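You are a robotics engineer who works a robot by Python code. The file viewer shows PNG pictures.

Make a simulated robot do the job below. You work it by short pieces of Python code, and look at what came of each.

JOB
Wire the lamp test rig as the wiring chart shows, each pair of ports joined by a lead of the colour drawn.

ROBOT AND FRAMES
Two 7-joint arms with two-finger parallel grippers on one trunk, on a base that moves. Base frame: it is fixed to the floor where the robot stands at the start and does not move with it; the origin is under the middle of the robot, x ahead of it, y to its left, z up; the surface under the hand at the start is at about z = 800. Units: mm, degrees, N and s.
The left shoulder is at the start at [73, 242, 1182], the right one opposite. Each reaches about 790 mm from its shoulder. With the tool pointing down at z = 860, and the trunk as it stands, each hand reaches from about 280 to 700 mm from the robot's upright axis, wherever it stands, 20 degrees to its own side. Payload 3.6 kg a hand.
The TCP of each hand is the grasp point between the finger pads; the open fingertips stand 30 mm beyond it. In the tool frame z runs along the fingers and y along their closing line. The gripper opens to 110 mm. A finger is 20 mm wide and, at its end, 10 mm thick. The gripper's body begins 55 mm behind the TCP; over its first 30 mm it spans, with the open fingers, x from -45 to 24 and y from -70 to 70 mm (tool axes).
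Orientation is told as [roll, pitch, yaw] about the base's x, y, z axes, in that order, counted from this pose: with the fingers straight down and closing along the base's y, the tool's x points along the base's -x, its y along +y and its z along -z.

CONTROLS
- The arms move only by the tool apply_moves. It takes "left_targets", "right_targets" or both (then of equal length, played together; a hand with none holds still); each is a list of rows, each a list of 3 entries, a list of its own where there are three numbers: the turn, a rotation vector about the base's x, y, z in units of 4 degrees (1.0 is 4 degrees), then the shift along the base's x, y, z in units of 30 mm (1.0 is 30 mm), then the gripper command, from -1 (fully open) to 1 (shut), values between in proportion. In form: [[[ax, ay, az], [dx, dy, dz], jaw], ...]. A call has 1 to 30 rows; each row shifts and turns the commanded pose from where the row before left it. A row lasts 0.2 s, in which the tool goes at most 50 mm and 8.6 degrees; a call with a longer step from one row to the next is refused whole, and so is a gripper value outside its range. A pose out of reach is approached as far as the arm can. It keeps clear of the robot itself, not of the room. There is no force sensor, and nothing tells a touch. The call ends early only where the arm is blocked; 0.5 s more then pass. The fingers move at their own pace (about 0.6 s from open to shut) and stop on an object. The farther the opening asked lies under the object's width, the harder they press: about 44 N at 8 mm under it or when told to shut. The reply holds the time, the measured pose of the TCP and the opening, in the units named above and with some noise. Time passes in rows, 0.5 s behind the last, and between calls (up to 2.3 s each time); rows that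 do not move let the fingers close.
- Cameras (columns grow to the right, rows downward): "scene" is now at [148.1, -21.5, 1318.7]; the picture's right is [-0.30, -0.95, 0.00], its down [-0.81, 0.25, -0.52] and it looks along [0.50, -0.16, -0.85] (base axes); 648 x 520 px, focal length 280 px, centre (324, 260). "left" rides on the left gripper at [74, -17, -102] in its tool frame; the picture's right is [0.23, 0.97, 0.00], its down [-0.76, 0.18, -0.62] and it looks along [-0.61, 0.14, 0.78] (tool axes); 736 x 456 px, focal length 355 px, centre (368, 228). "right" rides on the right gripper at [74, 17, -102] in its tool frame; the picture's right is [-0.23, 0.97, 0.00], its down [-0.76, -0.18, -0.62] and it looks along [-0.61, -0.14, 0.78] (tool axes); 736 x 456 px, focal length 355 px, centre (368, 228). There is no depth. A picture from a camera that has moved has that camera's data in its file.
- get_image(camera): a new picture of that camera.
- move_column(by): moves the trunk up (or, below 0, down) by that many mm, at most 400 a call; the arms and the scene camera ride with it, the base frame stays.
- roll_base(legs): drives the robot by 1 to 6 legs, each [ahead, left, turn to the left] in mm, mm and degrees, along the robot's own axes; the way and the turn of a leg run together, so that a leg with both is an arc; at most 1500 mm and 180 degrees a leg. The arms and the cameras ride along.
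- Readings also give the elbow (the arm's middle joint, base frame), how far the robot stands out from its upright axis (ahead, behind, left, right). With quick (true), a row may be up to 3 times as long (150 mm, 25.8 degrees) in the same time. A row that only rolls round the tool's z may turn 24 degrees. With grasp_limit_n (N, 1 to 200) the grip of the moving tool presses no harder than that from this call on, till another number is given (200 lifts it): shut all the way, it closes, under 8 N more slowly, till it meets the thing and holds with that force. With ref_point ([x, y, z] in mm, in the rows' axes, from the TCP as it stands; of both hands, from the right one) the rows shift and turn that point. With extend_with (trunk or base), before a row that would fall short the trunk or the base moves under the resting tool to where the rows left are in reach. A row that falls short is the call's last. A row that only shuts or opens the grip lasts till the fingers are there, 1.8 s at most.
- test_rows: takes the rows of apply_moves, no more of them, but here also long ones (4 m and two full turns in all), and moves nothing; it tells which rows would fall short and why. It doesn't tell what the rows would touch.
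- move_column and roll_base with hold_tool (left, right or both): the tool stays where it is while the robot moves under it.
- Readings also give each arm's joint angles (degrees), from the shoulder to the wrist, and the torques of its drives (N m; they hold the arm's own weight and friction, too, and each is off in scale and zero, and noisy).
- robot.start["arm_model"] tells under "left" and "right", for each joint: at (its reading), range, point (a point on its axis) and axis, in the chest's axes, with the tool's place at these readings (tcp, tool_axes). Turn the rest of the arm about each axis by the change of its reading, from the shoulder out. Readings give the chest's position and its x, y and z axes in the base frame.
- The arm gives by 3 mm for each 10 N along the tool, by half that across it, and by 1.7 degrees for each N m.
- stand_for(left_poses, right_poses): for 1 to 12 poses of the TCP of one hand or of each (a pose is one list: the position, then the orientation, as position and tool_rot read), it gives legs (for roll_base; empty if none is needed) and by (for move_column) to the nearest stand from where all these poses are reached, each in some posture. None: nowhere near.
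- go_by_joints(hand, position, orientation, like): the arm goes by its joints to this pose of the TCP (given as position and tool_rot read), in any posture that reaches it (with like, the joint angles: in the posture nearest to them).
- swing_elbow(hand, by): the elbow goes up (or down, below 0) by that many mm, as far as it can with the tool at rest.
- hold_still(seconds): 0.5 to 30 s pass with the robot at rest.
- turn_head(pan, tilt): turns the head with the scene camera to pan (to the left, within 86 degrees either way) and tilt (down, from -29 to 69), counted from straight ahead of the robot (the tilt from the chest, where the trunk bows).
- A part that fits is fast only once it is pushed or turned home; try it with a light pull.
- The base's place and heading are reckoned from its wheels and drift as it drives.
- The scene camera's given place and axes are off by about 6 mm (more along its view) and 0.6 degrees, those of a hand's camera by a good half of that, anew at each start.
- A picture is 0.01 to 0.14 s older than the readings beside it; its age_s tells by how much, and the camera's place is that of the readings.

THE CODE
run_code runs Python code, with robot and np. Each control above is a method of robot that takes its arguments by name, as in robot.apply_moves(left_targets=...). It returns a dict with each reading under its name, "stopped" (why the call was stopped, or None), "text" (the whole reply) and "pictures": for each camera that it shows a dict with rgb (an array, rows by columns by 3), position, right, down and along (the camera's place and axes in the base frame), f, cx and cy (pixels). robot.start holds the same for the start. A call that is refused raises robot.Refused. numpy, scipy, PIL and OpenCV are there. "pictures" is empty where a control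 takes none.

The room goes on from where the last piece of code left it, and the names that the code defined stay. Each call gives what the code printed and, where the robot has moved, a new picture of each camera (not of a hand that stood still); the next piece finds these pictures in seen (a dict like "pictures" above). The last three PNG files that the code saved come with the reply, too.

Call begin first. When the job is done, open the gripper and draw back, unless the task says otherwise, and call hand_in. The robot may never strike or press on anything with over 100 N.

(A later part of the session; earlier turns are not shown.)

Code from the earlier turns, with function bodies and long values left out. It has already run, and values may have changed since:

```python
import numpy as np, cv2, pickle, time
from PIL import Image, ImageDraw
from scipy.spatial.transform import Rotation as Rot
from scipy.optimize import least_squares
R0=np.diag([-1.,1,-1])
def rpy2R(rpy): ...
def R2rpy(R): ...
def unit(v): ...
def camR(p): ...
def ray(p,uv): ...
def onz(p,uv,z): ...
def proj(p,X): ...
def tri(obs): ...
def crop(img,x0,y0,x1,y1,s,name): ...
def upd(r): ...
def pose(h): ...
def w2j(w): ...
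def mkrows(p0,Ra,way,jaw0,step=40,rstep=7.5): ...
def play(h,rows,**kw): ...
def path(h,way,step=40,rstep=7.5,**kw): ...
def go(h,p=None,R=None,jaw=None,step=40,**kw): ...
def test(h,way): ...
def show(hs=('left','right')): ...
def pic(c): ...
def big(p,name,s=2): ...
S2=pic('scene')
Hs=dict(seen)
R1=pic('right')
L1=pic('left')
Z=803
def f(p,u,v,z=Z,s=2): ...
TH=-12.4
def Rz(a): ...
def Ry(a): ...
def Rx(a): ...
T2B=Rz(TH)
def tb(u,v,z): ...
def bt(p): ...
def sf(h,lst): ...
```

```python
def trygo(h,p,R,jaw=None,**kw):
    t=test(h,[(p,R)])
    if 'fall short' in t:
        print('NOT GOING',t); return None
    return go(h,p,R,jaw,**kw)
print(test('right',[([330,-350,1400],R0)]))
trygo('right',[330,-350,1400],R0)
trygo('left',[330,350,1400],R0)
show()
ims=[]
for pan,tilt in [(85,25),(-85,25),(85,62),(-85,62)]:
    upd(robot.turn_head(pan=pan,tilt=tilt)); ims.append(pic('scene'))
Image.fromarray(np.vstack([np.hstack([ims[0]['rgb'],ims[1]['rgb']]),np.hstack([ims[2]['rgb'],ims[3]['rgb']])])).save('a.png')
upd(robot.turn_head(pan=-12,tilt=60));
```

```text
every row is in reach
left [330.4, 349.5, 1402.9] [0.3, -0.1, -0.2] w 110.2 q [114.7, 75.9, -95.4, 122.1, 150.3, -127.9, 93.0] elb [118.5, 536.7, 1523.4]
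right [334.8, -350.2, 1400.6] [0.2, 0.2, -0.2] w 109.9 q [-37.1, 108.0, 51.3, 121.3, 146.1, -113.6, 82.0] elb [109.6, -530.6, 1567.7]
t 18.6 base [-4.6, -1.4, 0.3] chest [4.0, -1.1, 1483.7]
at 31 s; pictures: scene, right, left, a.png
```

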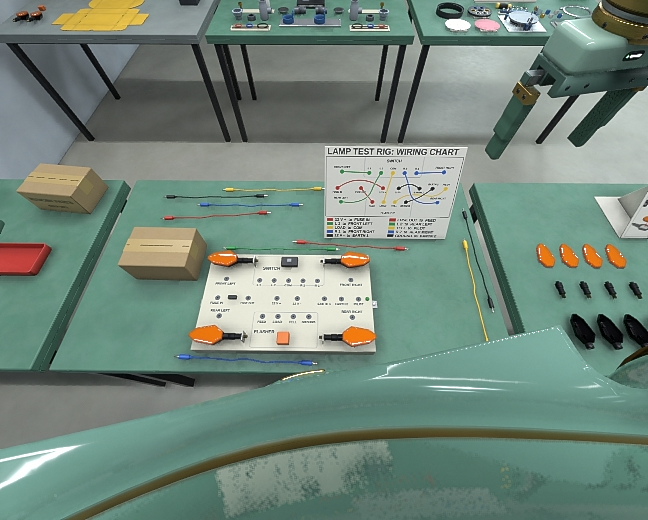

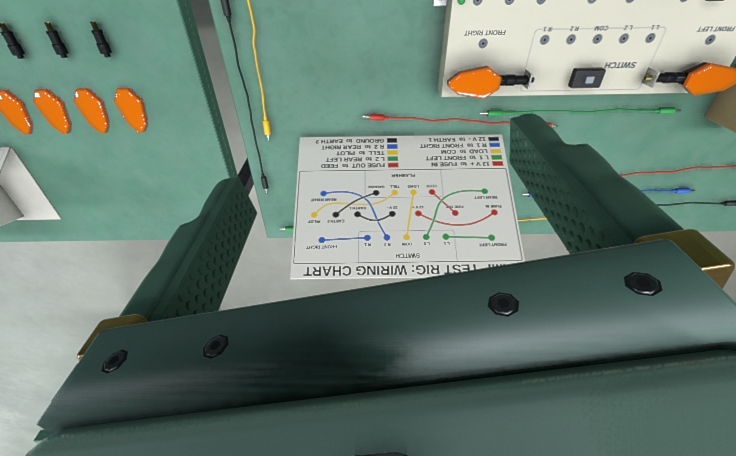

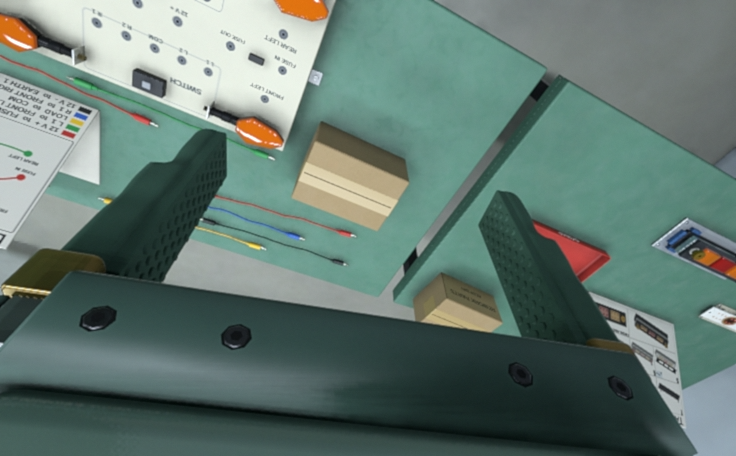

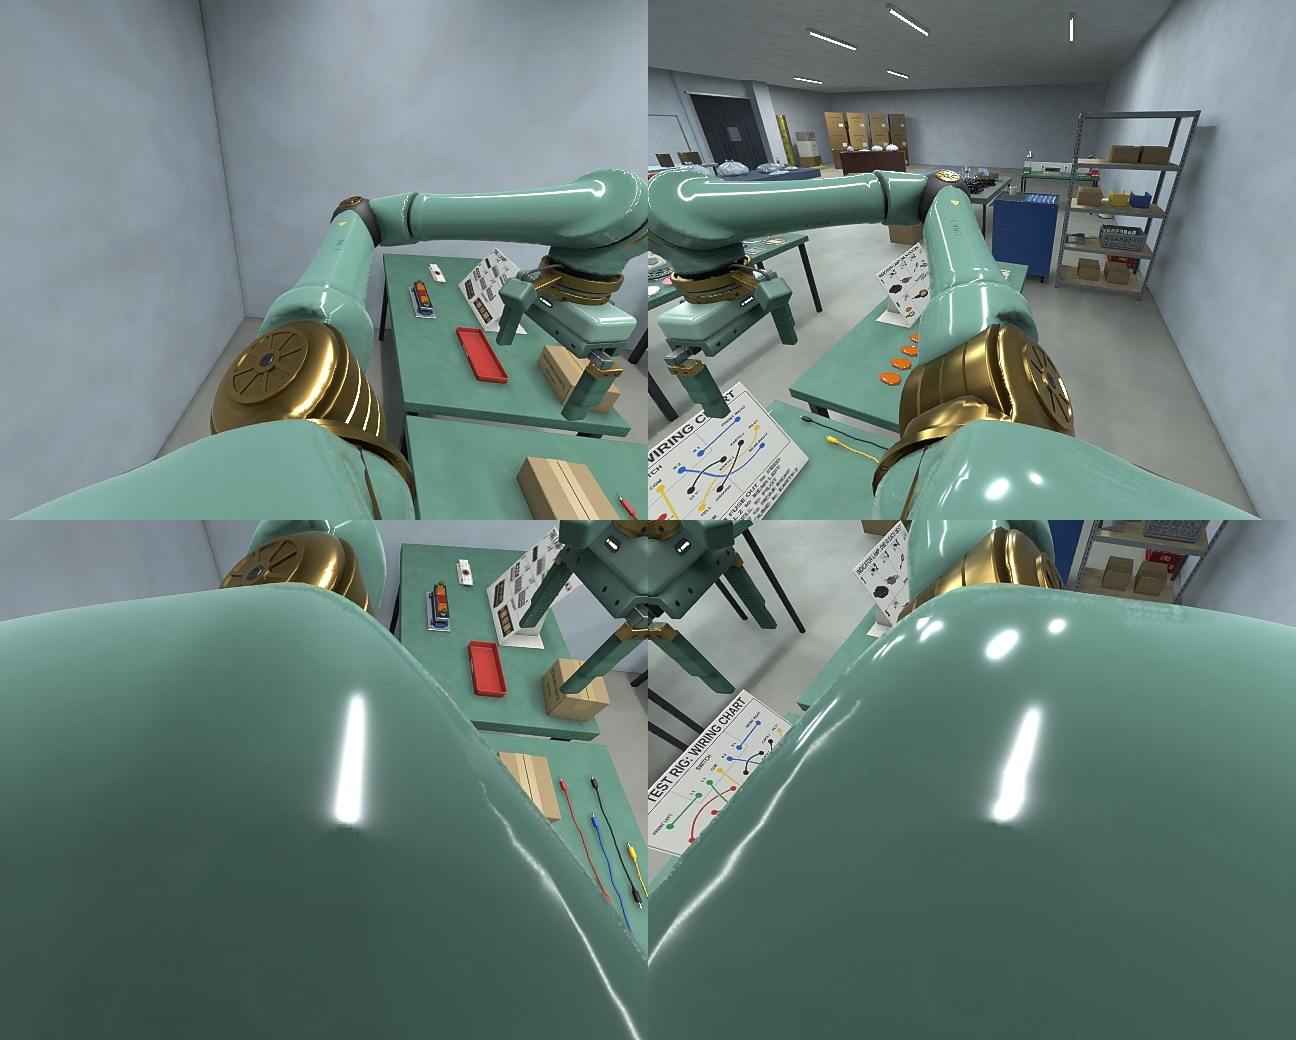

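```python
r=trygo('right',[200,-620,1250],rpy2R([0,0,0]))
r=trygo('right',[170,-620,1250],rpy2R([0,10,100]))
show()
Q=pic('right'); Image.fromarray(Q['rgb'][::-1,::-1]).resize((1472,912),Image.BICUBIC).save('a.png')
```

```text
left [329.0, 350.4, 1403.9] [0.3, -0.1, -0.2] w 110.2 q [114.8, 75.8, -95.5, 122.2, 150.4, -128.0, 93.2] elb [120.1, 537.1, 1528.0]
right [165.2, -618.5, 1249.2] [0.0, 9.8, 100.4] w 109.9 q [-40.9, 47.7, 63.8, 114.6, 110.6, -140.1, -65.0] elb [-93.9, -489.1, 1333.3]
t 37.6 base [-4.6, -1.4, 0.3] chest [2.1, -0.0, 1486.5]
at 38 s; pictures: scene, right, a.png
```

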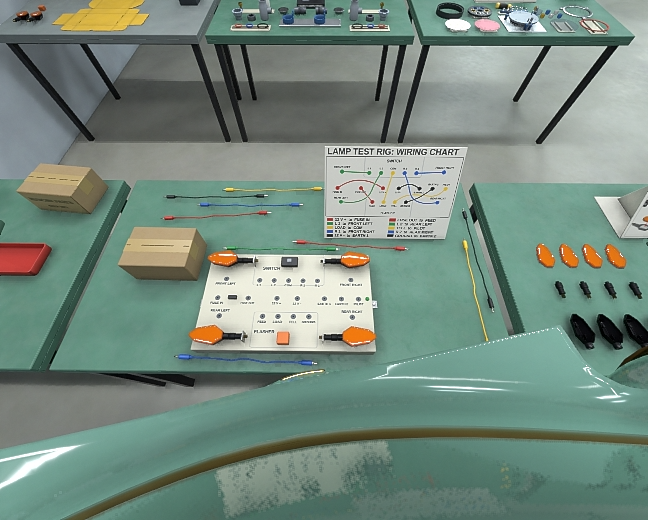

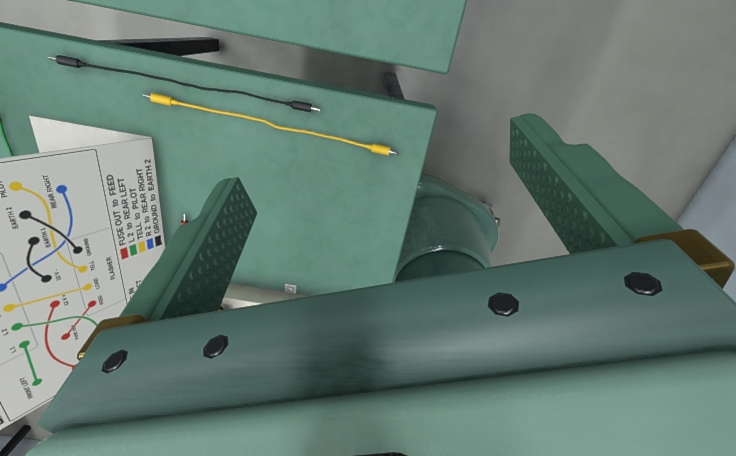

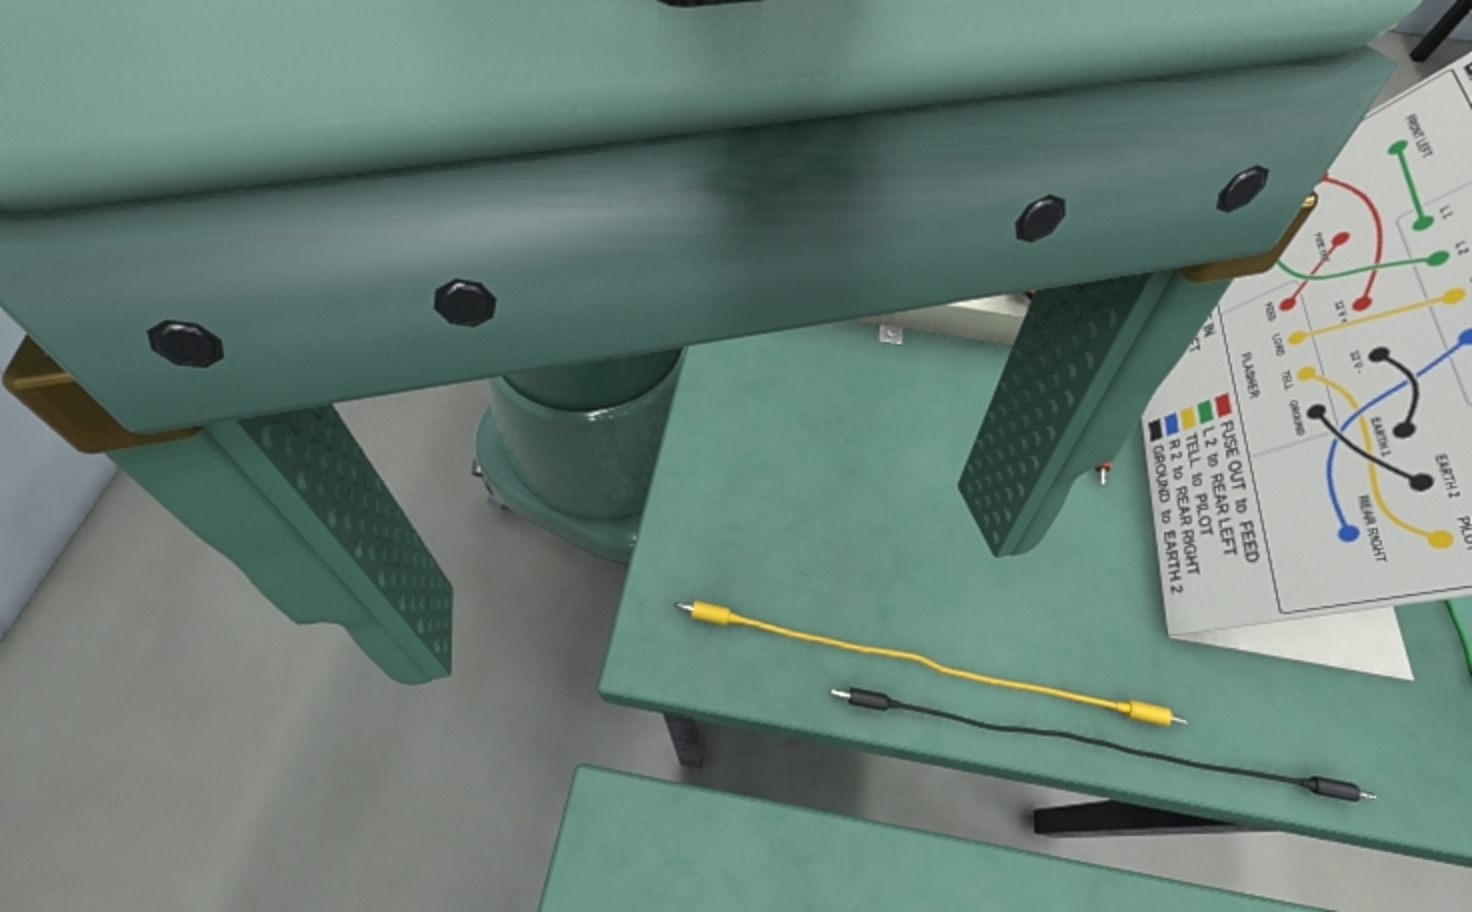

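```python
r=trygo('right',[120,-640,1250],Rz(90)@Ry(-25)@R0)
show()
Q=pic('right'); Image.fromarray(Q['rgb'][::-1,::-1]).resize((1472,912),Image.BICUBIC).save('a.png')
r=upd(robot.move_column(by=-150)); show(); print(r['chest axes'],r['stands out'])
Q2=pic('right'); Image.fromarray(Q2['rgb'][::-1,::-1]).resize((1472,912),Image.BICUBIC).save('b.png')
```

```text
left [328.9, 350.2, 1403.9] [0.3, -0.1, -0.1] w 110.2 q [114.8, 75.9, -95.5, 122.2, 150.4, -128.0, 93.2] elb [120.1, 537.1, 1528.0]
right [121.3, -640.6, 1250.1] [-0.3, -25.1, 89.9] w 109.9 q [-57.3, 58.8, 70.3, 81.4, 150.0, -142.8, -66.9] elb [-87.6, -523.1, 1401.4]
t 39.1 base [-4.6, -1.4, 0.3] chest [2.0, -0.2, 1486.5]
left [330.2, 349.9, 1251.6] [0.3, -0.1, -0.1] w 110.2 q [106.0, 77.8, -82.8, 125.0, 152.7, -132.5, 97.8] elb [126.5, 538.2, 1362.4]
right [121.6, -640.7, 1101.2] [-0.2, -24.9, 90.0] w 109.9 q [-65.9, 58.4, 73.3, 82.5, 148.1, -132.8, -75.9] elb [-87.4, -523.7, 1275.4]
t 41.5 base [-4.6, -1.4, 0.3] chest [17.3, -0.4, 1337.2]
[[0.9989, 0.0, -0.0466], [0.0, 1.0, 0.0001], [0.0466, -0.0001, 0.9989]] [383.0, 275.0, 607.0, 780.0]
at 41 s; pictures: scene, right, left, a.png, b.png
```

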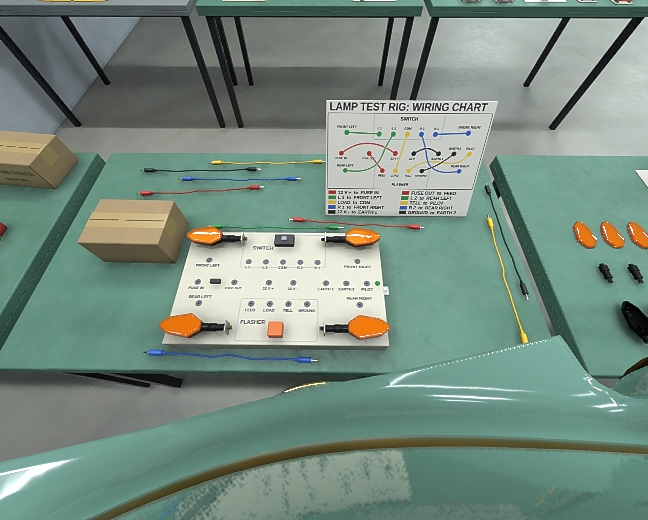

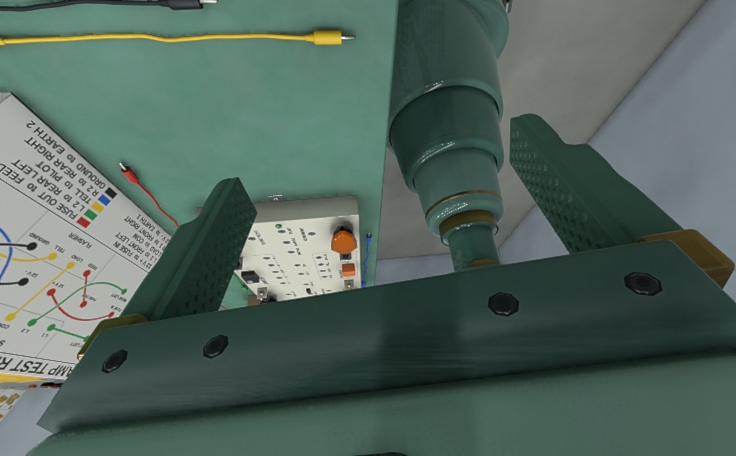

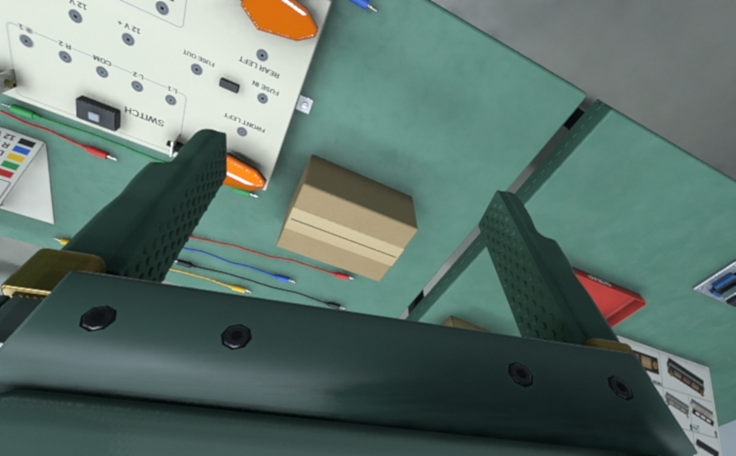

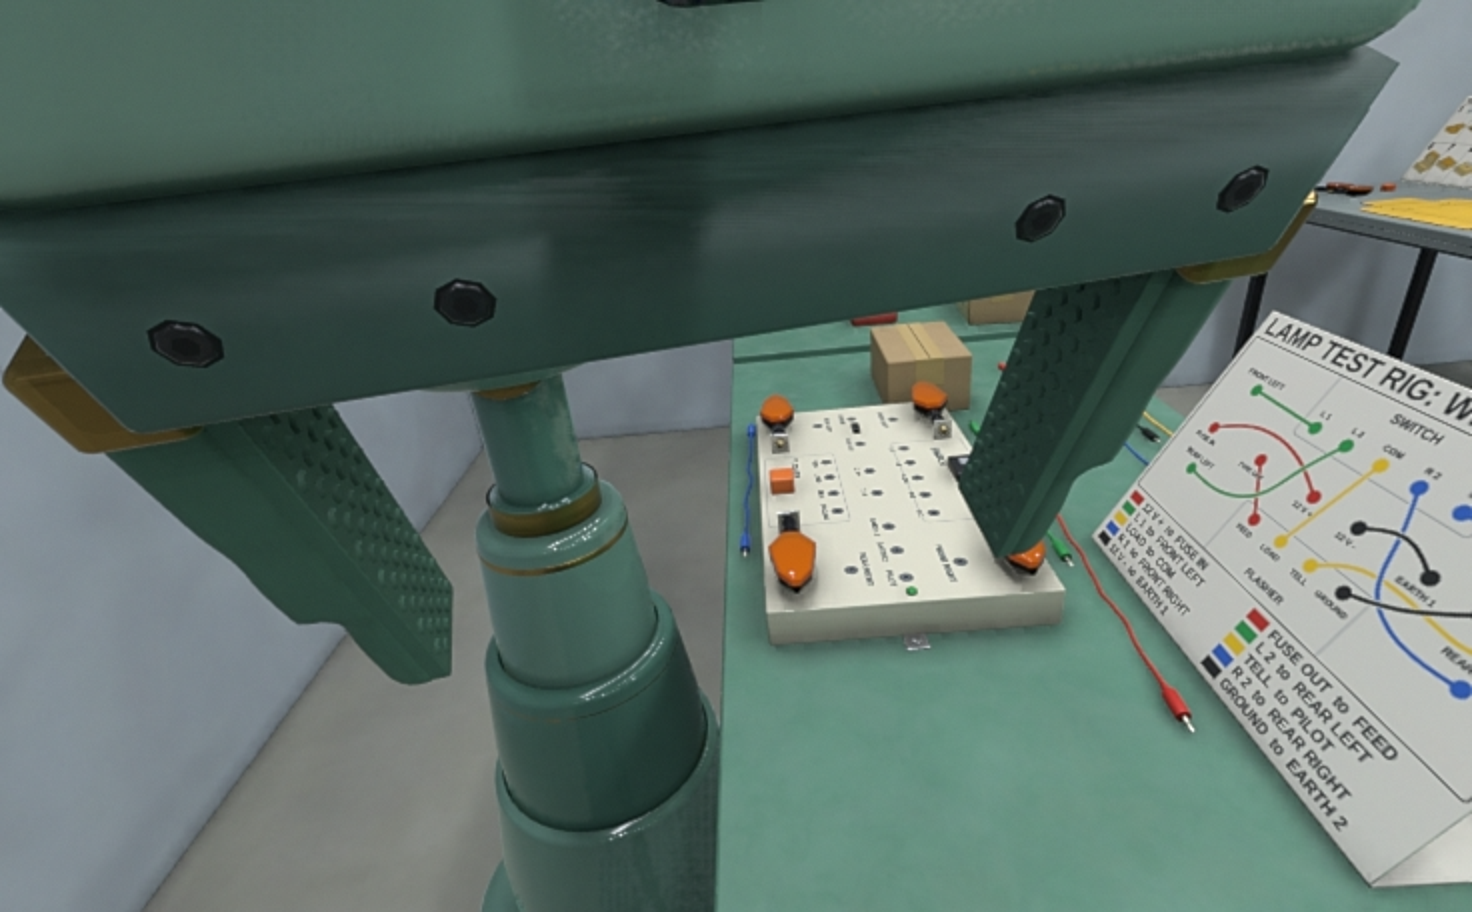

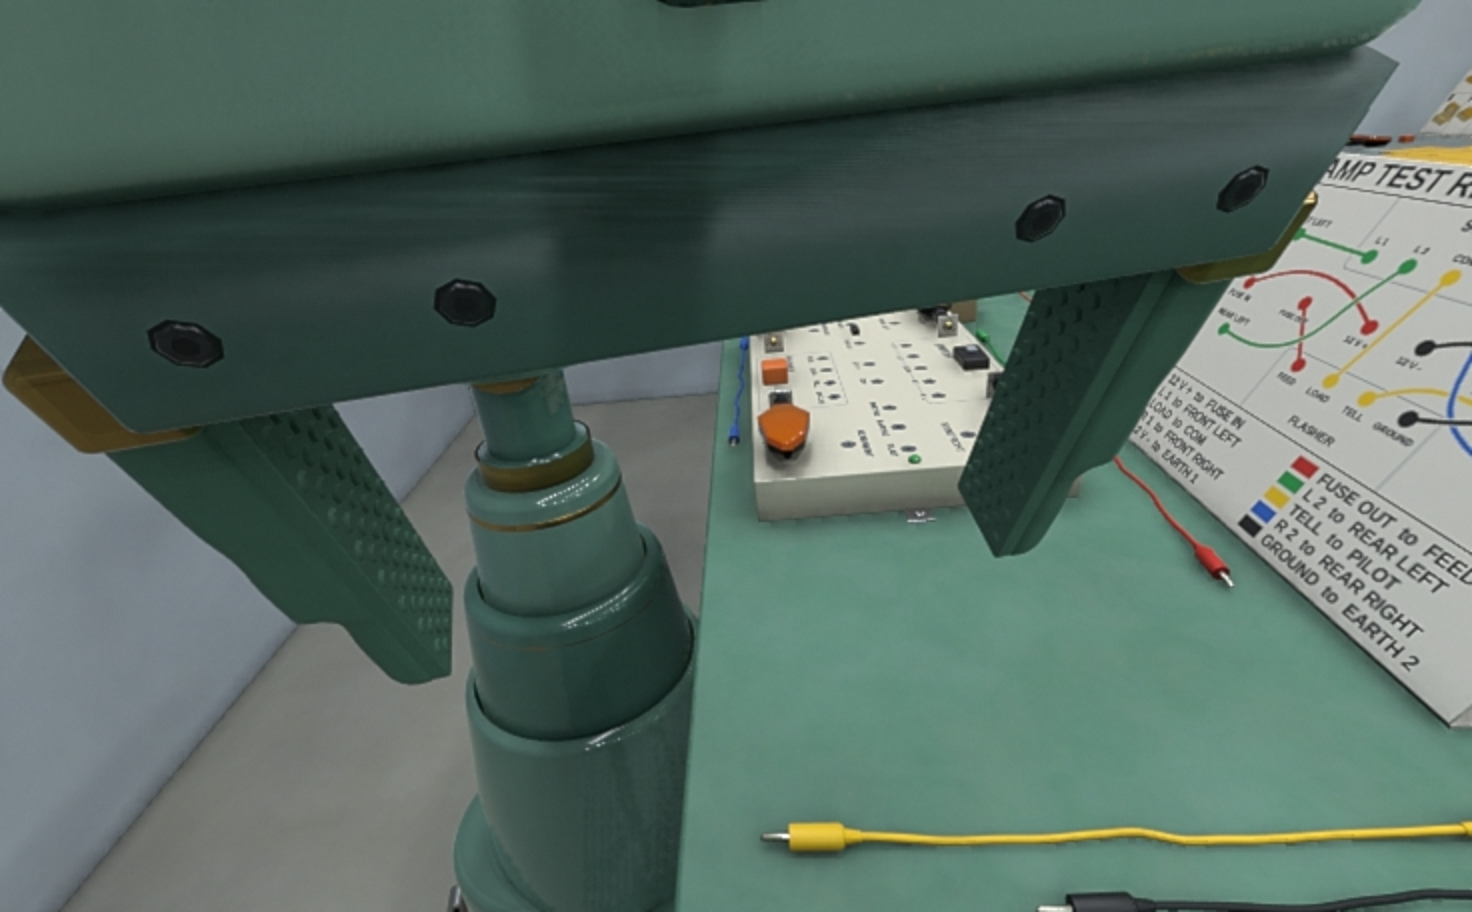

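```python
r=trygo('right',[200,-560,1200],Rz(40)@R0)
r=trygo('right',[330,-300,1250],R0)
r=trygo('left',[330,300,1250],R0)
r=upd(robot.roll_base(legs=[[0,0,-12.7],[0,110,0]])); print(r['stopped'])
r=upd(robot.move_column(by=-100)); 
upd(robot.turn_head(pan=0,tilt=58))
show(); print(r['chest axes'],r['stands out'])
```

```text
None
left [412.7, 324.8, 1151.6] [-0.3, 0.2, -12.6] w 110.2 q [110.8, 73.4, -83.3, 132.1, 153.4, -128.0, 107.0] elb [307.9, 586.6, 1269.5]
right [280.4, -262.2, 1153.2] [0.3, -0.2, -12.6] w 109.9 q [-2.1, 131.7, 14.9, 132.1, 146.8, -77.9, 64.9] elb [30.8, -376.9, 1445.4]
t 52.2 base [25.9, 101.4, -13.4] chest [62.0, 96.2, 1239.1]
[[0.9692, -0.2232, -0.1043], [0.2245, 0.9745, 0.0001], [0.1016, -0.0235, 0.9945]] [385.0, 285.0, 598.0, 548.0]
at 52 s; pictures: scene, right, left
```

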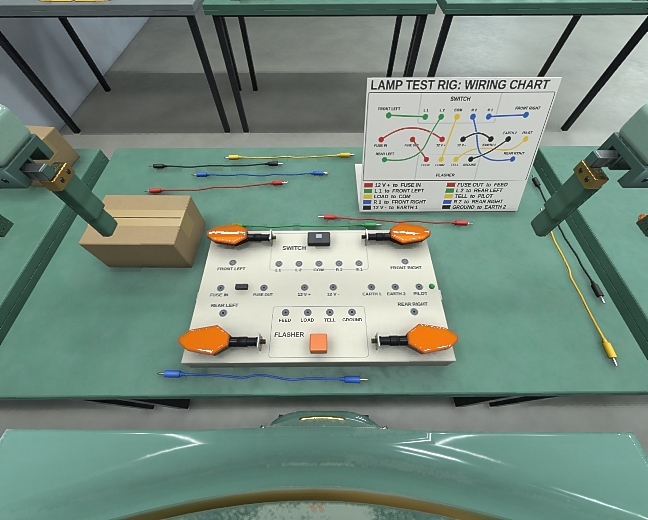

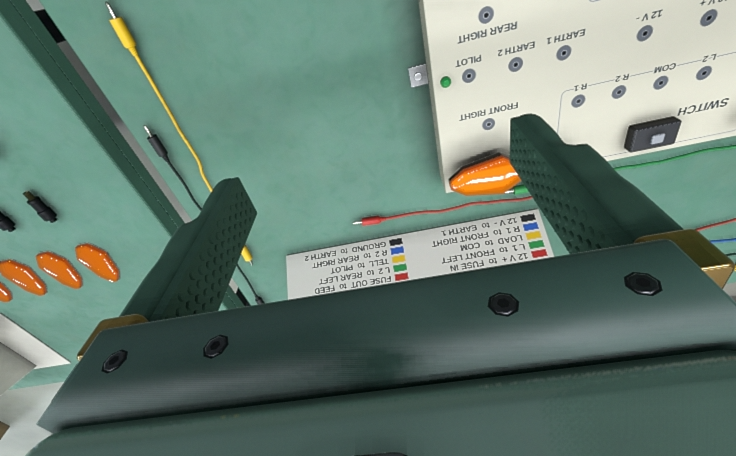

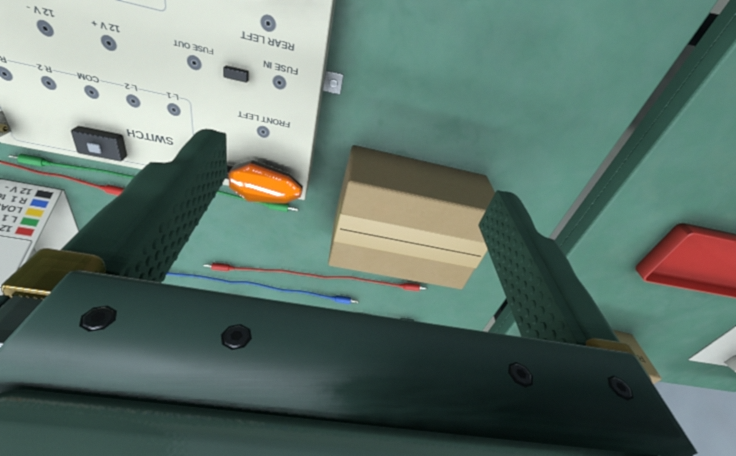

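```python
S3=pic('scene')
PX=dict(FL=(233,262.5),L1=(278,264),L2=(298.5,263.5),COM=(319,263.5),R2=(339,263.3),R1=(359,263),FR=(405,261.3),FIN=(221,288),FOUT=(264,287.7),VP=(304.5,287.5),VM=(333,287.3),E1=(371.5,287),E2=(395.5,286.7),PILOT=(419,286.5),RL=(223,313),FEED=(285.7,312.6),LOAD=(307.6,312.4),TELL=(330,312.2),GND=(352,312),RR=(414,311.7))
PB={k:onz(S3,v,842) for k,v in PX.items()}
for k,v in PB.items(): print(k,bt(v))
def snap(c):
    r=robot.get_image(camera=c); p=dict(r['pictures'][c]); 
    p['cam']=c
    p['rd']={k:v for k,v in r.items() if k not in('pictures','text')}
    return p
q=snap('left'); print(q['rd'])
```

```text
FL [459.95 305.71 842.  ]
L1 [454.91 205.15 842.  ]
L2 [455.7  159.67 842.  ]
COM [455.19 114.1  842.  ]
R2 [455.21  69.61 842.  ]
R1 [455.49  25.07 842.  ]
FR [458.77 -78.04 842.  ]
FIN [397.08 320.89 842.  ]
FOUT [396.77 230.27 842.  ]
VP [396.27 144.81 842.  ]
VM [396.07  84.63 842.  ]
E1 [395.86   3.24 842.  ]
E2 [395.99 -47.59 842.  ]
PILOT [395.9  -97.38 842.  ]
RL [341.34 306.69 842.  ]
FEED [340.77 181.09 842.  ]
LOAD [340.7  137.17 842.  ]
TELL [340.62  92.22 842.  ]
GND [340.55  48.03 842.  ]
RR [339.78 -76.58 842.  ]
{'stopped': None, 'taken': ''}
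at 52 s; pictures: none, as the robot has not moved
```

```python
CAL=[]
def calpose(h,tgt,dist,yaw,pit,rol=0):
    R=T2B@Rz(yaw)@Ry(pit)@Rx(rol)@R0
    # put the target on the line camera -> finger tips
    c=np.array([74,-17 if h=='left' else 17,-102.]); d=unit(np.array([25,0,30.])-c)
    return tb(*tgt)-R@(c+d*dist),R
def sweep(h,lst):
    for a in lst:
        p,R=calpose(h,*a)
        assert p[2]>935,p
        r=trygo(h,p,R)
        if r is None: continue
        r=upd(robot.hold_still(seconds=0.5))
        q=snap(h); q['tp'],q['tR']=pose(h); q['q']=r[h+'_joint angles']; CAL.append(q); print(len(CAL)-1,q['tp'],r[h+'_tool_rot'],q['q'])
trygo('right',tb(300,-330,1150),T2B@R0)
sweep('left',[((400,200,842),380,0,0),((400,150,842),300,-20,10),((400,100,842),260,-20,-10),((400,100,842),300,-30,-30),((400,0,842),300,-50,-30),((400,120,842),280,-70,-10),((400,200,842),280,-90,-25),((400,250,842),260,-45,0,15),((400,250,842),300,0,-30),((400,230,842),260,20,-10)])
def sheet(ps,name,cols=3,s=.66):
    ims=[cv2.resize(p['rgb'] if isinstance(p,dict) else p,None,fx=s,fy=s,interpolation=cv2.INTER_AREA if s<1 else cv2.INTER_CUBIC) for p in ps]
    while len(ims)%cols: ims.append(ims[0]*0)
    Image.fromarray(np.vstack([np.hstack(ims[i:i+cols]) for i in range(0,len(ims),cols)])).save(name)
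sheet(CAL,'a.png')
```

```text
0 [ 374.8   91.2 1091. ] [0.1, -0.2, -12.7] [102.5, 26.5, -88.7, 123.0, 132.7, -110.2, 132.6]
1 [ 412.7   42.  1020.3] [-0.3, 9.9, -32.0] [89.9, 16.0, -88.5, 100.0, 132.4, -116.5, 104.2]
2 [368.8  24.5 978.4] [0.7, -9.8, -32.2] [83.0, 15.0, -91.7, 117.7, 102.4, -110.6, 119.1]
NOT GOING left hand would fall short: row 1 (row 1: the arm would meet the robot's body; short by 22.0 mm and 7.0 degrees; the last pose is in reach with the trunk moved by 100.0 mm; with extend_with the robot looks for a place from which the rows are in reach)
3 [320.4   6.8 981.8] [-0.2, -29.8, -62.7] [72.4, 19.4, -91.3, 133.5, 72.6, -101.6, 93.7]
4 [395.   79.9 995.3] [0.0, -10.1, -82.5] [82.6, 31.3, -87.2, 122.8, 105.2, -100.0, 52.4]
5 [436.4 198.2 975.2] [0.2, -25.2, -102.3] [65.7, 61.0, -72.9, 123.9, 108.2, -80.3, -8.3]
6 [394.5 145.1 976. ] [14.7, 0.1, -57.5] [88.3, 30.0, -99.2, 128.8, 108.5, -118.8, 95.7]
NOT GOING left hand would fall short: row 1 (row 1: joint 4 at its end (1 is at the shoulder); short by 31.0 mm and 23.0 degrees; the last pose is in reach with the trunk moved by 100.0 mm; with extend_with the robot looks for a place from which the rows are in reach)
7 [400.5 117.6 972.9] [-0.1, -10.2, 7.7] [89.4, 30.0, -99.3, 125.9, 102.7, -106.6, 152.2]
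at 70 s; pictures: scene, right, left, a.png
```

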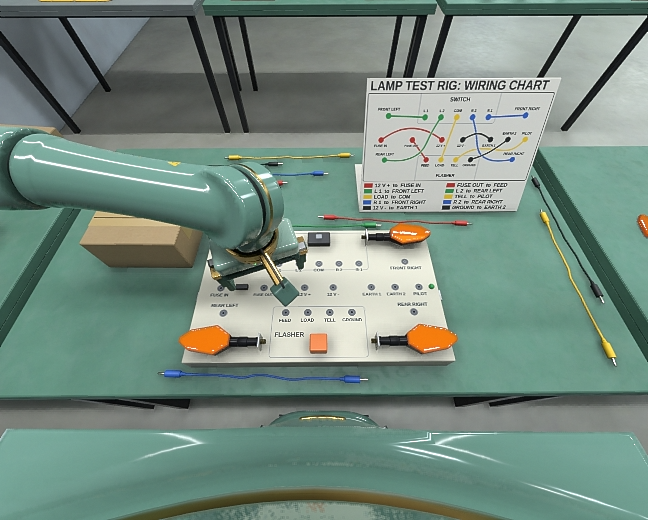

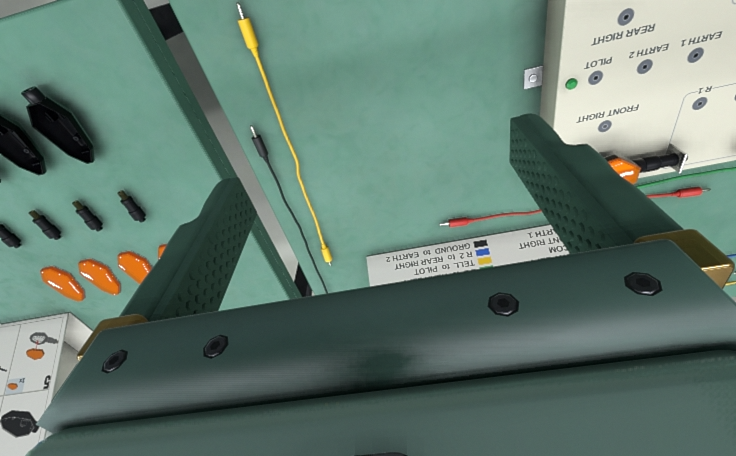

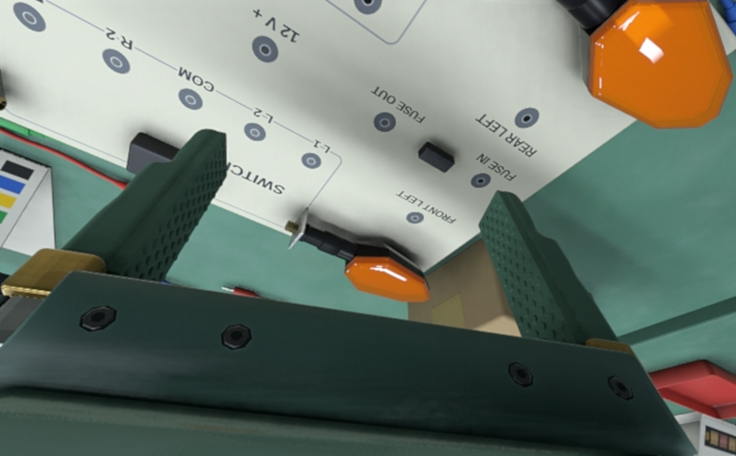

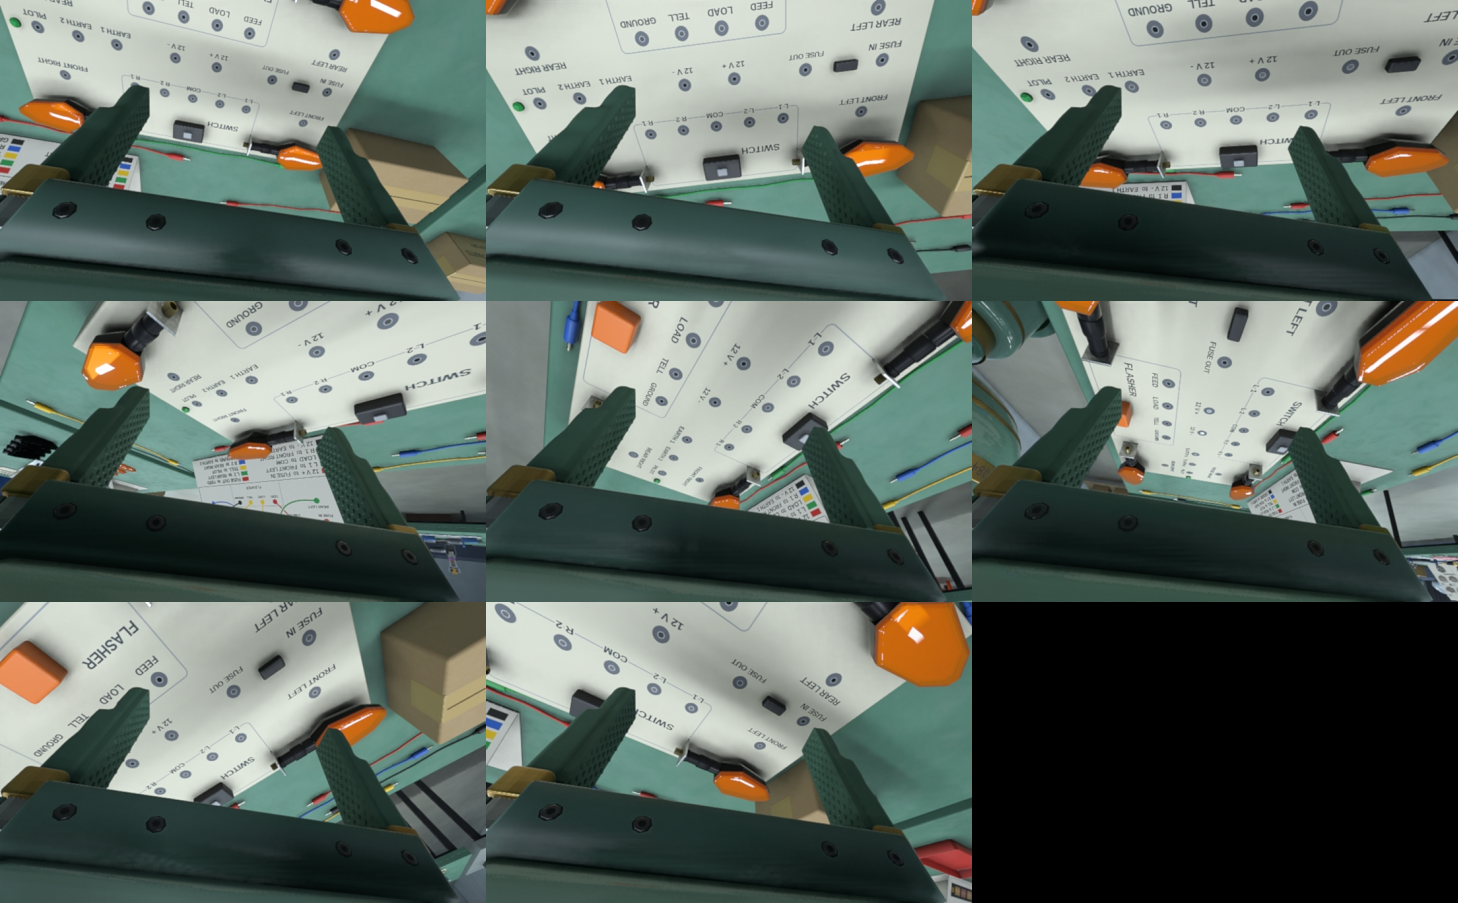

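```python
sweep('left',[((400,200,842),280,-40,25),((400,150,842),280,-10,30,-10)])
trygo('left',tb(350,450,1150),T2B@Rz(-20)@R0)
lst=[((400,200,842),380,0,0),((400,150,842),300,-20,10),((400,100,842),260,-20,-10),((400,0,842),300,-50,-30),((400,120,842),280,-70,-10),((400,200,842),280,-90,-25),((400,250,842),260,-45,0,15),((400,230,842),260,20,-10),((400,200,842),280,-40,25),((400,150,842),280,-10,30,-10)]
mir=[((a[0][0],228-a[0][1],a[0][2]),a[1],-a[2],a[3],-(a[4] if len(a)>4 else 0)) for a in lst]
sweep('right',mir)
trygo('right',tb(350,-220,1150),T2B@Rz(20)@R0)
show()
crop(CAL[2]['rgb'],250,0,550,200,4,'a.png')
```

```text
8 [450.7  64.9 998.8] [0.2, 25.1, -52.3] [91.2, 9.9, -95.6, 81.2, 147.4, -131.3, 81.2]
9 [481.5  45.9 989.3] [-9.9, 30.0, -22.4] [87.1, 11.7, -91.3, 65.2, 152.9, -120.9, 88.8]
10 [ 347.1  -15.9 1090.4] [-0.1, -0.1, -12.5] [102.1, 22.7, -89.8, 120.8, 131.3, -108.7, 132.5]
11 [ 406.5    6.7 1024.8] [0.0, 10.0, 7.6] [90.4, 12.7, -88.8, 96.8, 132.8, -116.8, 103.0]
12 [378.8  49.8 978.1] [-0.2, -9.8, 7.6] [83.0, 11.2, -92.6, 112.9, 101.3, -108.0, 116.1]
13 [335.9  81.  978.1] [0.2, -29.9, 37.9] [72.7, 16.4, -92.7, 130.9, 71.5, -100.2, 93.2]
14 [369.1 -15.2 995. ] [0.2, -10.3, 57.6] [83.3, 28.0, -88.4, 121.4, 104.7, -99.1, 52.9]
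15 [ 366.9 -139.7  972.5] [-0.4, -25.1, 77.6] [66.8, 56.6, -74.4, 121.9, 106.8, -80.7, -6.7]
16 [343.7 -74.8 975. ] [-15.3, -0.1, 32.5] [89.6, 26.0, -100.7, 126.6, 108.4, -117.5, 96.3]
17 [364.3 -51.8 978.2] [0.6, -9.7, -32.5] [90.7, 26.5, -100.1, 123.3, 103.0, -104.3, 151.1]
18 [432.7 -22.5 996. ] [0.0, 24.8, 27.6] [90.4, 5.5, -95.9, 76.5, 146.4, -130.8, 79.1]
19 [466.6 -24.8 990.3] [9.7, 29.9, -2.3] [87.1, 7.9, -92.1, 61.3, 153.2, -121.1, 87.6]
left [438.2, 366.1, 1147.8] [-0.1, 0.1, -32.4] w 110.2 q [93.7, 77.8, -66.8, 126.8, 153.9, -136.3, 82.6] elb [291.5, 597.7, 1247.2]
right [293.8, -289.3, 1151.4] [0.3, 0.0, 7.6] w 109.9 q [108.3, 74.4, -82.7, 126.7, 151.4, -129.6, 80.3] elb [65.2, -452.2, 1266.7]
t 102.2 base [25.9, 101.4, -13.4] chest [60.6, 98.2, 1243.0]
at 102 s; pictures: scene, right, left, a.png
```

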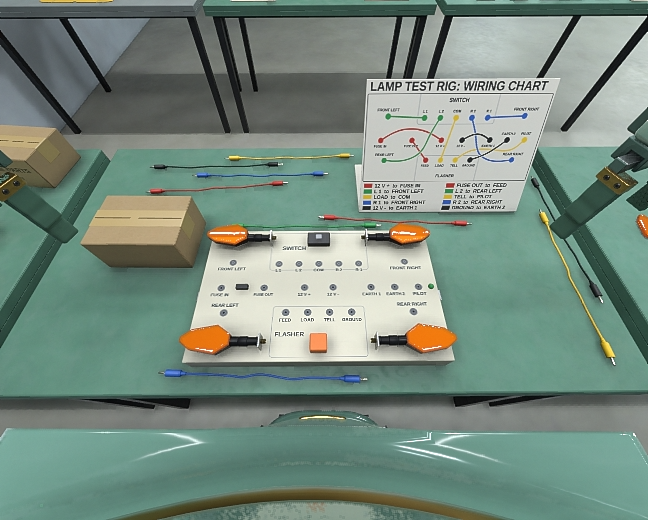

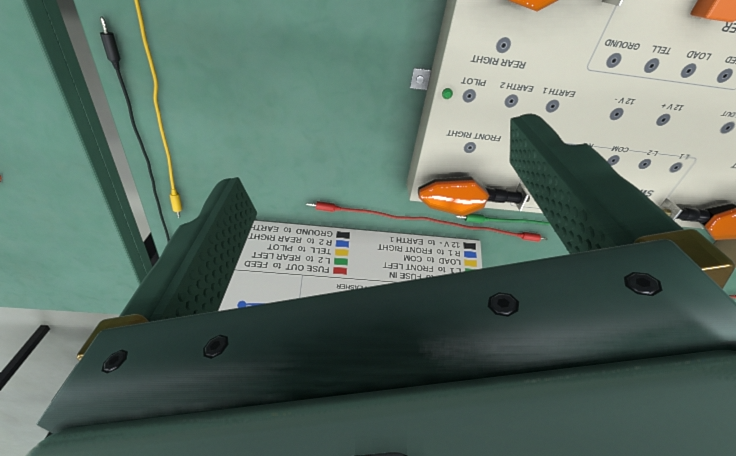

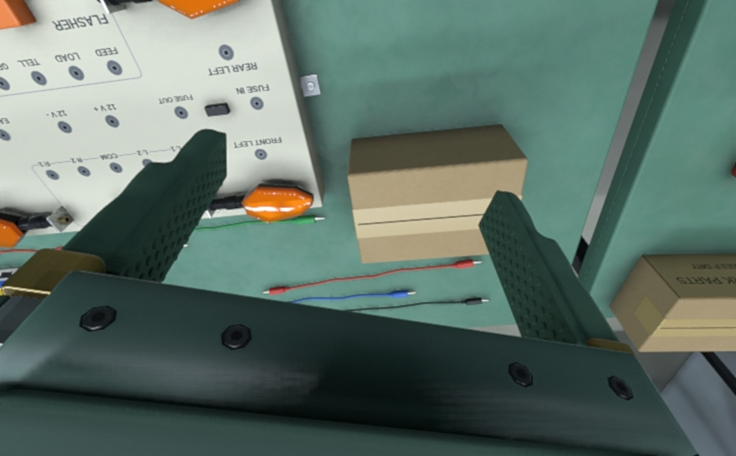

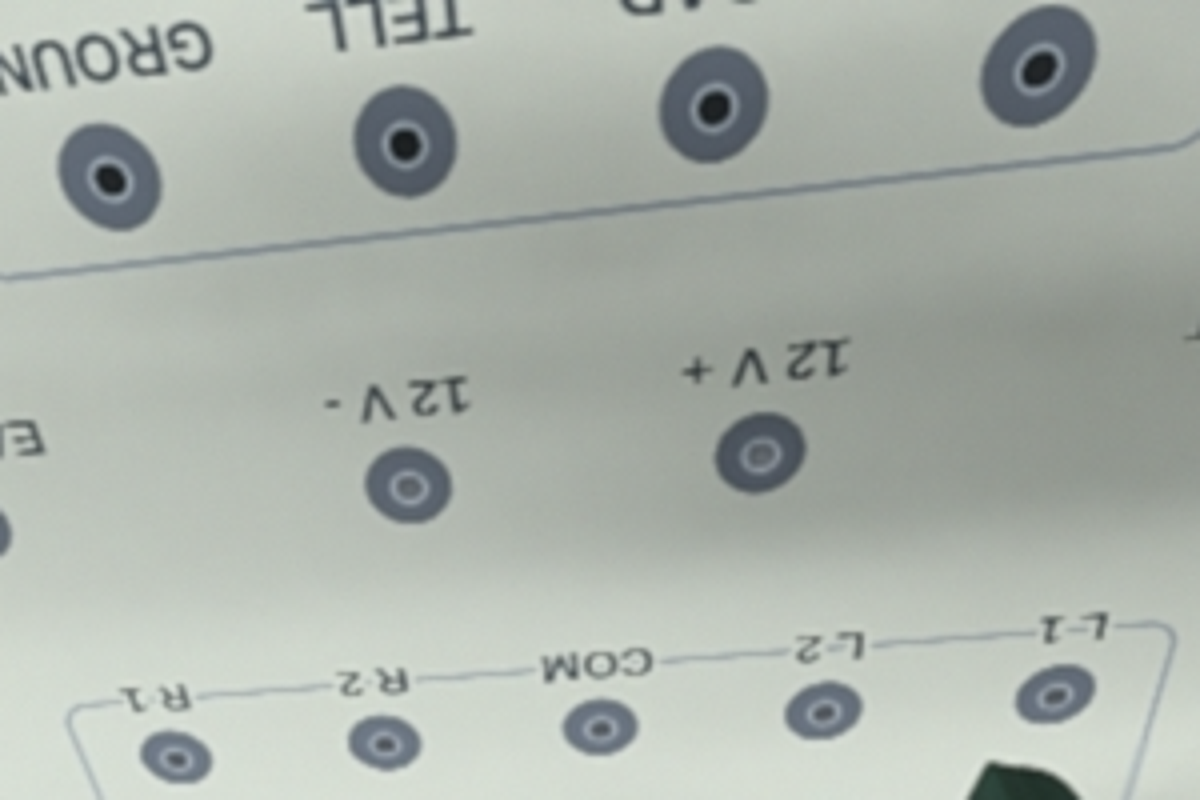

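```python
lib2=r'''
from scipy import ndimage as ndi
def rectify(p,c,half,res,ax=None,ay=None):
    ax=np.array([1.,0,0]) if ax is None else ax; ay=np.array([0,1.,0]) if ay is None else ay
    g=np.arange(-half,half+1e-6,res); A,B=np.meshgrid(g,g,indexing='ij')
    X=np.array(c,float)+A[...,None]*ax+B[...,None]*ay
    uv=proj(p,X).astype(np.float32)
    im=cv2.remap(p['rgb'],uv[...,0],uv[...,1],cv2.INTER_LINEAR,borderValue=(0,0,0))
    return im,g
def findport(p,c,search=7,rad=7.5,minscore=0.85):
    q=(np.array(c)-p['position'])@camR(p)
    if q[2]<30: return None
    uv=proj(p,c); H,W=p['rgb'].shape[:2]
    if not(4<uv[0]<W-4 and 4<uv[1]<H-4): return None
    res=.25; th=rad+2.5
    im,g=rectify(p,c,search+th,res); gr=im.astype(np.float32).mean(2)
    t=np.arange(-th,th+1e-6,res); rr=np.hypot(*np.meshgrid(t,t))
    tm=(1/(1+np.exp(-(rr-rad)/.4))).astype(np.float32); mk=((rr>4.2)&(rr<th)).astype(np.float32)
    sc=cv2.matchTemplate(gr,tm,cv2.TM_CCOEFF_NORMED,mask=mk); sc[~np.isfinite(sc)]=-1
    i,j=np.unravel_index(np.argmax(sc),sc.shape)
    if sc[i,j]<minscore or i in(0,sc.shape[0]-1) or j in(0,sc.shape[1]-1): return None
    di=.5*(sc[i-1,j]-sc[i+1,j])/(sc[i-1,j]-2*sc[i,j]+sc[i+1,j]); dj=.5*(sc[i,j-1]-sc[i,j+1])/(sc[i,j-1]-2*sc[i,j]+sc[i,j+1])
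    X=np.array(c,float)+[(i+di)*res-search,(j+dj)*res-search,0]
    return proj(p,X),float(sc[i,j]),X
def corr(p,d):
    q=dict(p); C=camR(p); U,_,Vt=np.linalg.svd(C); C=U@Vt
    C2=C@Rot.from_rotvec(d[3:6],degrees=True).as_matrix()
    q['position']=p['position']+C@d[:3]; q['right'],q['down'],q['along']=C2.T
    if len(d)>6: q['f']=p['f']+d[6]; q['cx']=p['cx']+d[7]; q['cy']=p['cy']+d[8]
    return q
'''
open('lib2.py','w').write(lib2); exec(lib2)
names=list(PB)
for rad in (7,7.5,8,8.5):
    o=[findport(CAL[2],PB[k],rad=rad,minscore=.5) for k in ['LOAD','TELL','VP','VM']]; print(rad,[round(x[1],3) if x else None for x in o])
def detect(D,PBx,search):
    obs=[]
    for i,p in enumerate(CAL):
        q=corr(p,D[p['cam']])
        for k in names:
            o=findport(q,PBx[k],search)
            if o: obs.append((i,names.index(k),o[0],o[1]))
    return obs
D={'left':np.zeros(6),'right':np.zeros(6)}
obs=detect(D,PB,9); print(len(obs))
def BA(obs,nd=6):
    def un(x): return {'left':x[:nd],'right':x[nd:2*nd]},x[2*nd:].reshape(-1,3)
    I=np.array([o[0] for o in obs]);K=np.array([o[1] for o in obs]);UV=np.array([o[2] for o in obs])
    def res(x):
        D,X=un(x); out=np.zeros_like(UV)
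        for i in set(I): 
            m=I==i; out[m]=proj(corr(CAL[i],D[CAL[i]['cam']]),X[K[m]])-UV[m]
        return out.ravel()
    x0=np.r_[np.zeros(2*nd),np.array([PB[k] for k in names]).ravel()]
    s=least_squares(res,x0,loss='soft_l1',f_scale=.5); D,X=un(s.x); e=res(s.x).reshape(-1,2)
    print('rms',np.sqrt((e**2).mean()),'med',np.median(np.abs(e)),D)
    return D,dict(zip(names,X)),e,I
D,PB2,e,I=BA(obs)
obs=detect(D,PB2,4); print(len(obs))
D,PB2,e,I=BA(obs)
for i in sorted(set(I)): print(i,(I==i).sum(),e[I==i].mean(0),e[I==i].std(0))
for k in names: print(k,bt(PB2[k]))
D9,PB9,e9,I=BA(obs,9)
```

```text
7 [0.896, 0.917, 0.92, 0.927]
7.5 [0.97, 0.98, 0.987, 0.989]
8 [0.965, 0.966, 0.979, 0.977]
8.5 [0.902, 0.899, 0.914, 0.91]
266
rms 0.6521598210573227 med 0.37002235016881 {'left': array([ 1.46, -4.7 ,  0.43, -0.19,  0.18, -0.08]), 'right': array([-3.64,  0.86,  2.55, -0.23,  0.54,  0.12])}
283
rms 0.6862353707191172 med 0.3930845339337594 {'left': array([ 1.49, -3.92,  0.95, -0.05,  0.09, -0.07]), 'right': array([-3.83,  1.02,  2.62, -0.22,  0.52,  0.14])}
0 18 [-0.02 -0.01] [0.25 0.22]
1 17 [0.85 0.33] [0.5 0.3]
2 15 [0.27 0.59] [0.27 0.21]
3 12 [-0.21 -0.42] [0.15 0.3 ]
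4 15 [-0.56  0.91] [0.16 0.23]
5 17 [-1.2  -0.83] [0.28 0.48]
6 10 [-0.37  0.92] [0.31 0.39]
7 9 [-0.74 -0.45] [0.26 0.13]
8 12 [ 0.33 -0.05] [0.27 0.13]
9 18 [ 1.32 -0.75] [0.4  0.27]
10 17 [ 0.22 -0.02] [0.11 0.13]
11 17 [0.26 0.08] [0.29 0.15]
12 15 [-0.09  0.02] [0.68 0.45]
13 11 [ 0.23 -0.08] [0.1  0.16]
14 14 [-0.97 -1.3 ] [0.53 0.46]
15 17 [-0.41  0.28] [0.21 0.19]
16 10 [-0.82 -0.71] [0.24 0.1 ]
17 10 [-0.12  0.3 ] [0.14 0.12]
18 12 [ 0.98 -0.43] [0.43 0.31]
19 17 [0.23 0.63] [0.27 0.21]
FL [455.81 305.6  844.36]
L1 [452.24 203.27 843.89]
L2 [452.11 158.95 844.3 ]
COM [452.09 114.88 844.5 ]
R2 [452.19  70.87 844.51]
R1 [451.97  26.97 844.93]
FR [456.74 -75.29 844.63]
FIN [393.56 320.45 844.45]
FOUT [393.75 229.69 844.61]
VP [394.07 144.73 844.46]
VM [394.12  84.63 844.56]
E1 [394.34   4.56 844.64]
E2 [394.39 -45.21 844.91]
PILOT [394.57 -95.39 844.67]
RL [338.53 305.19 844.42]
FEED [338.89 180.39 844.55]
LOAD [338.95 136.34 844.82]
TELL [339.06  92.38 844.58]
GND [339.27  48.34 844.69]
RR [339.4  -75.38 844.79]
rms 0.6759569072540129 med 0.38491455767248794 {'left': array([ 2.2 , -3.63,  0.2 , -0.24,  0.2 , -0.05,  0.63,  1.63,  1.61]), 'right': array([-4.  ,  1.07,  2.07, -0.14,  0.54,  0.15,  1.13, -0.14, -0.35])}
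at 102 s; pictures: none, as the robot has not moved
```

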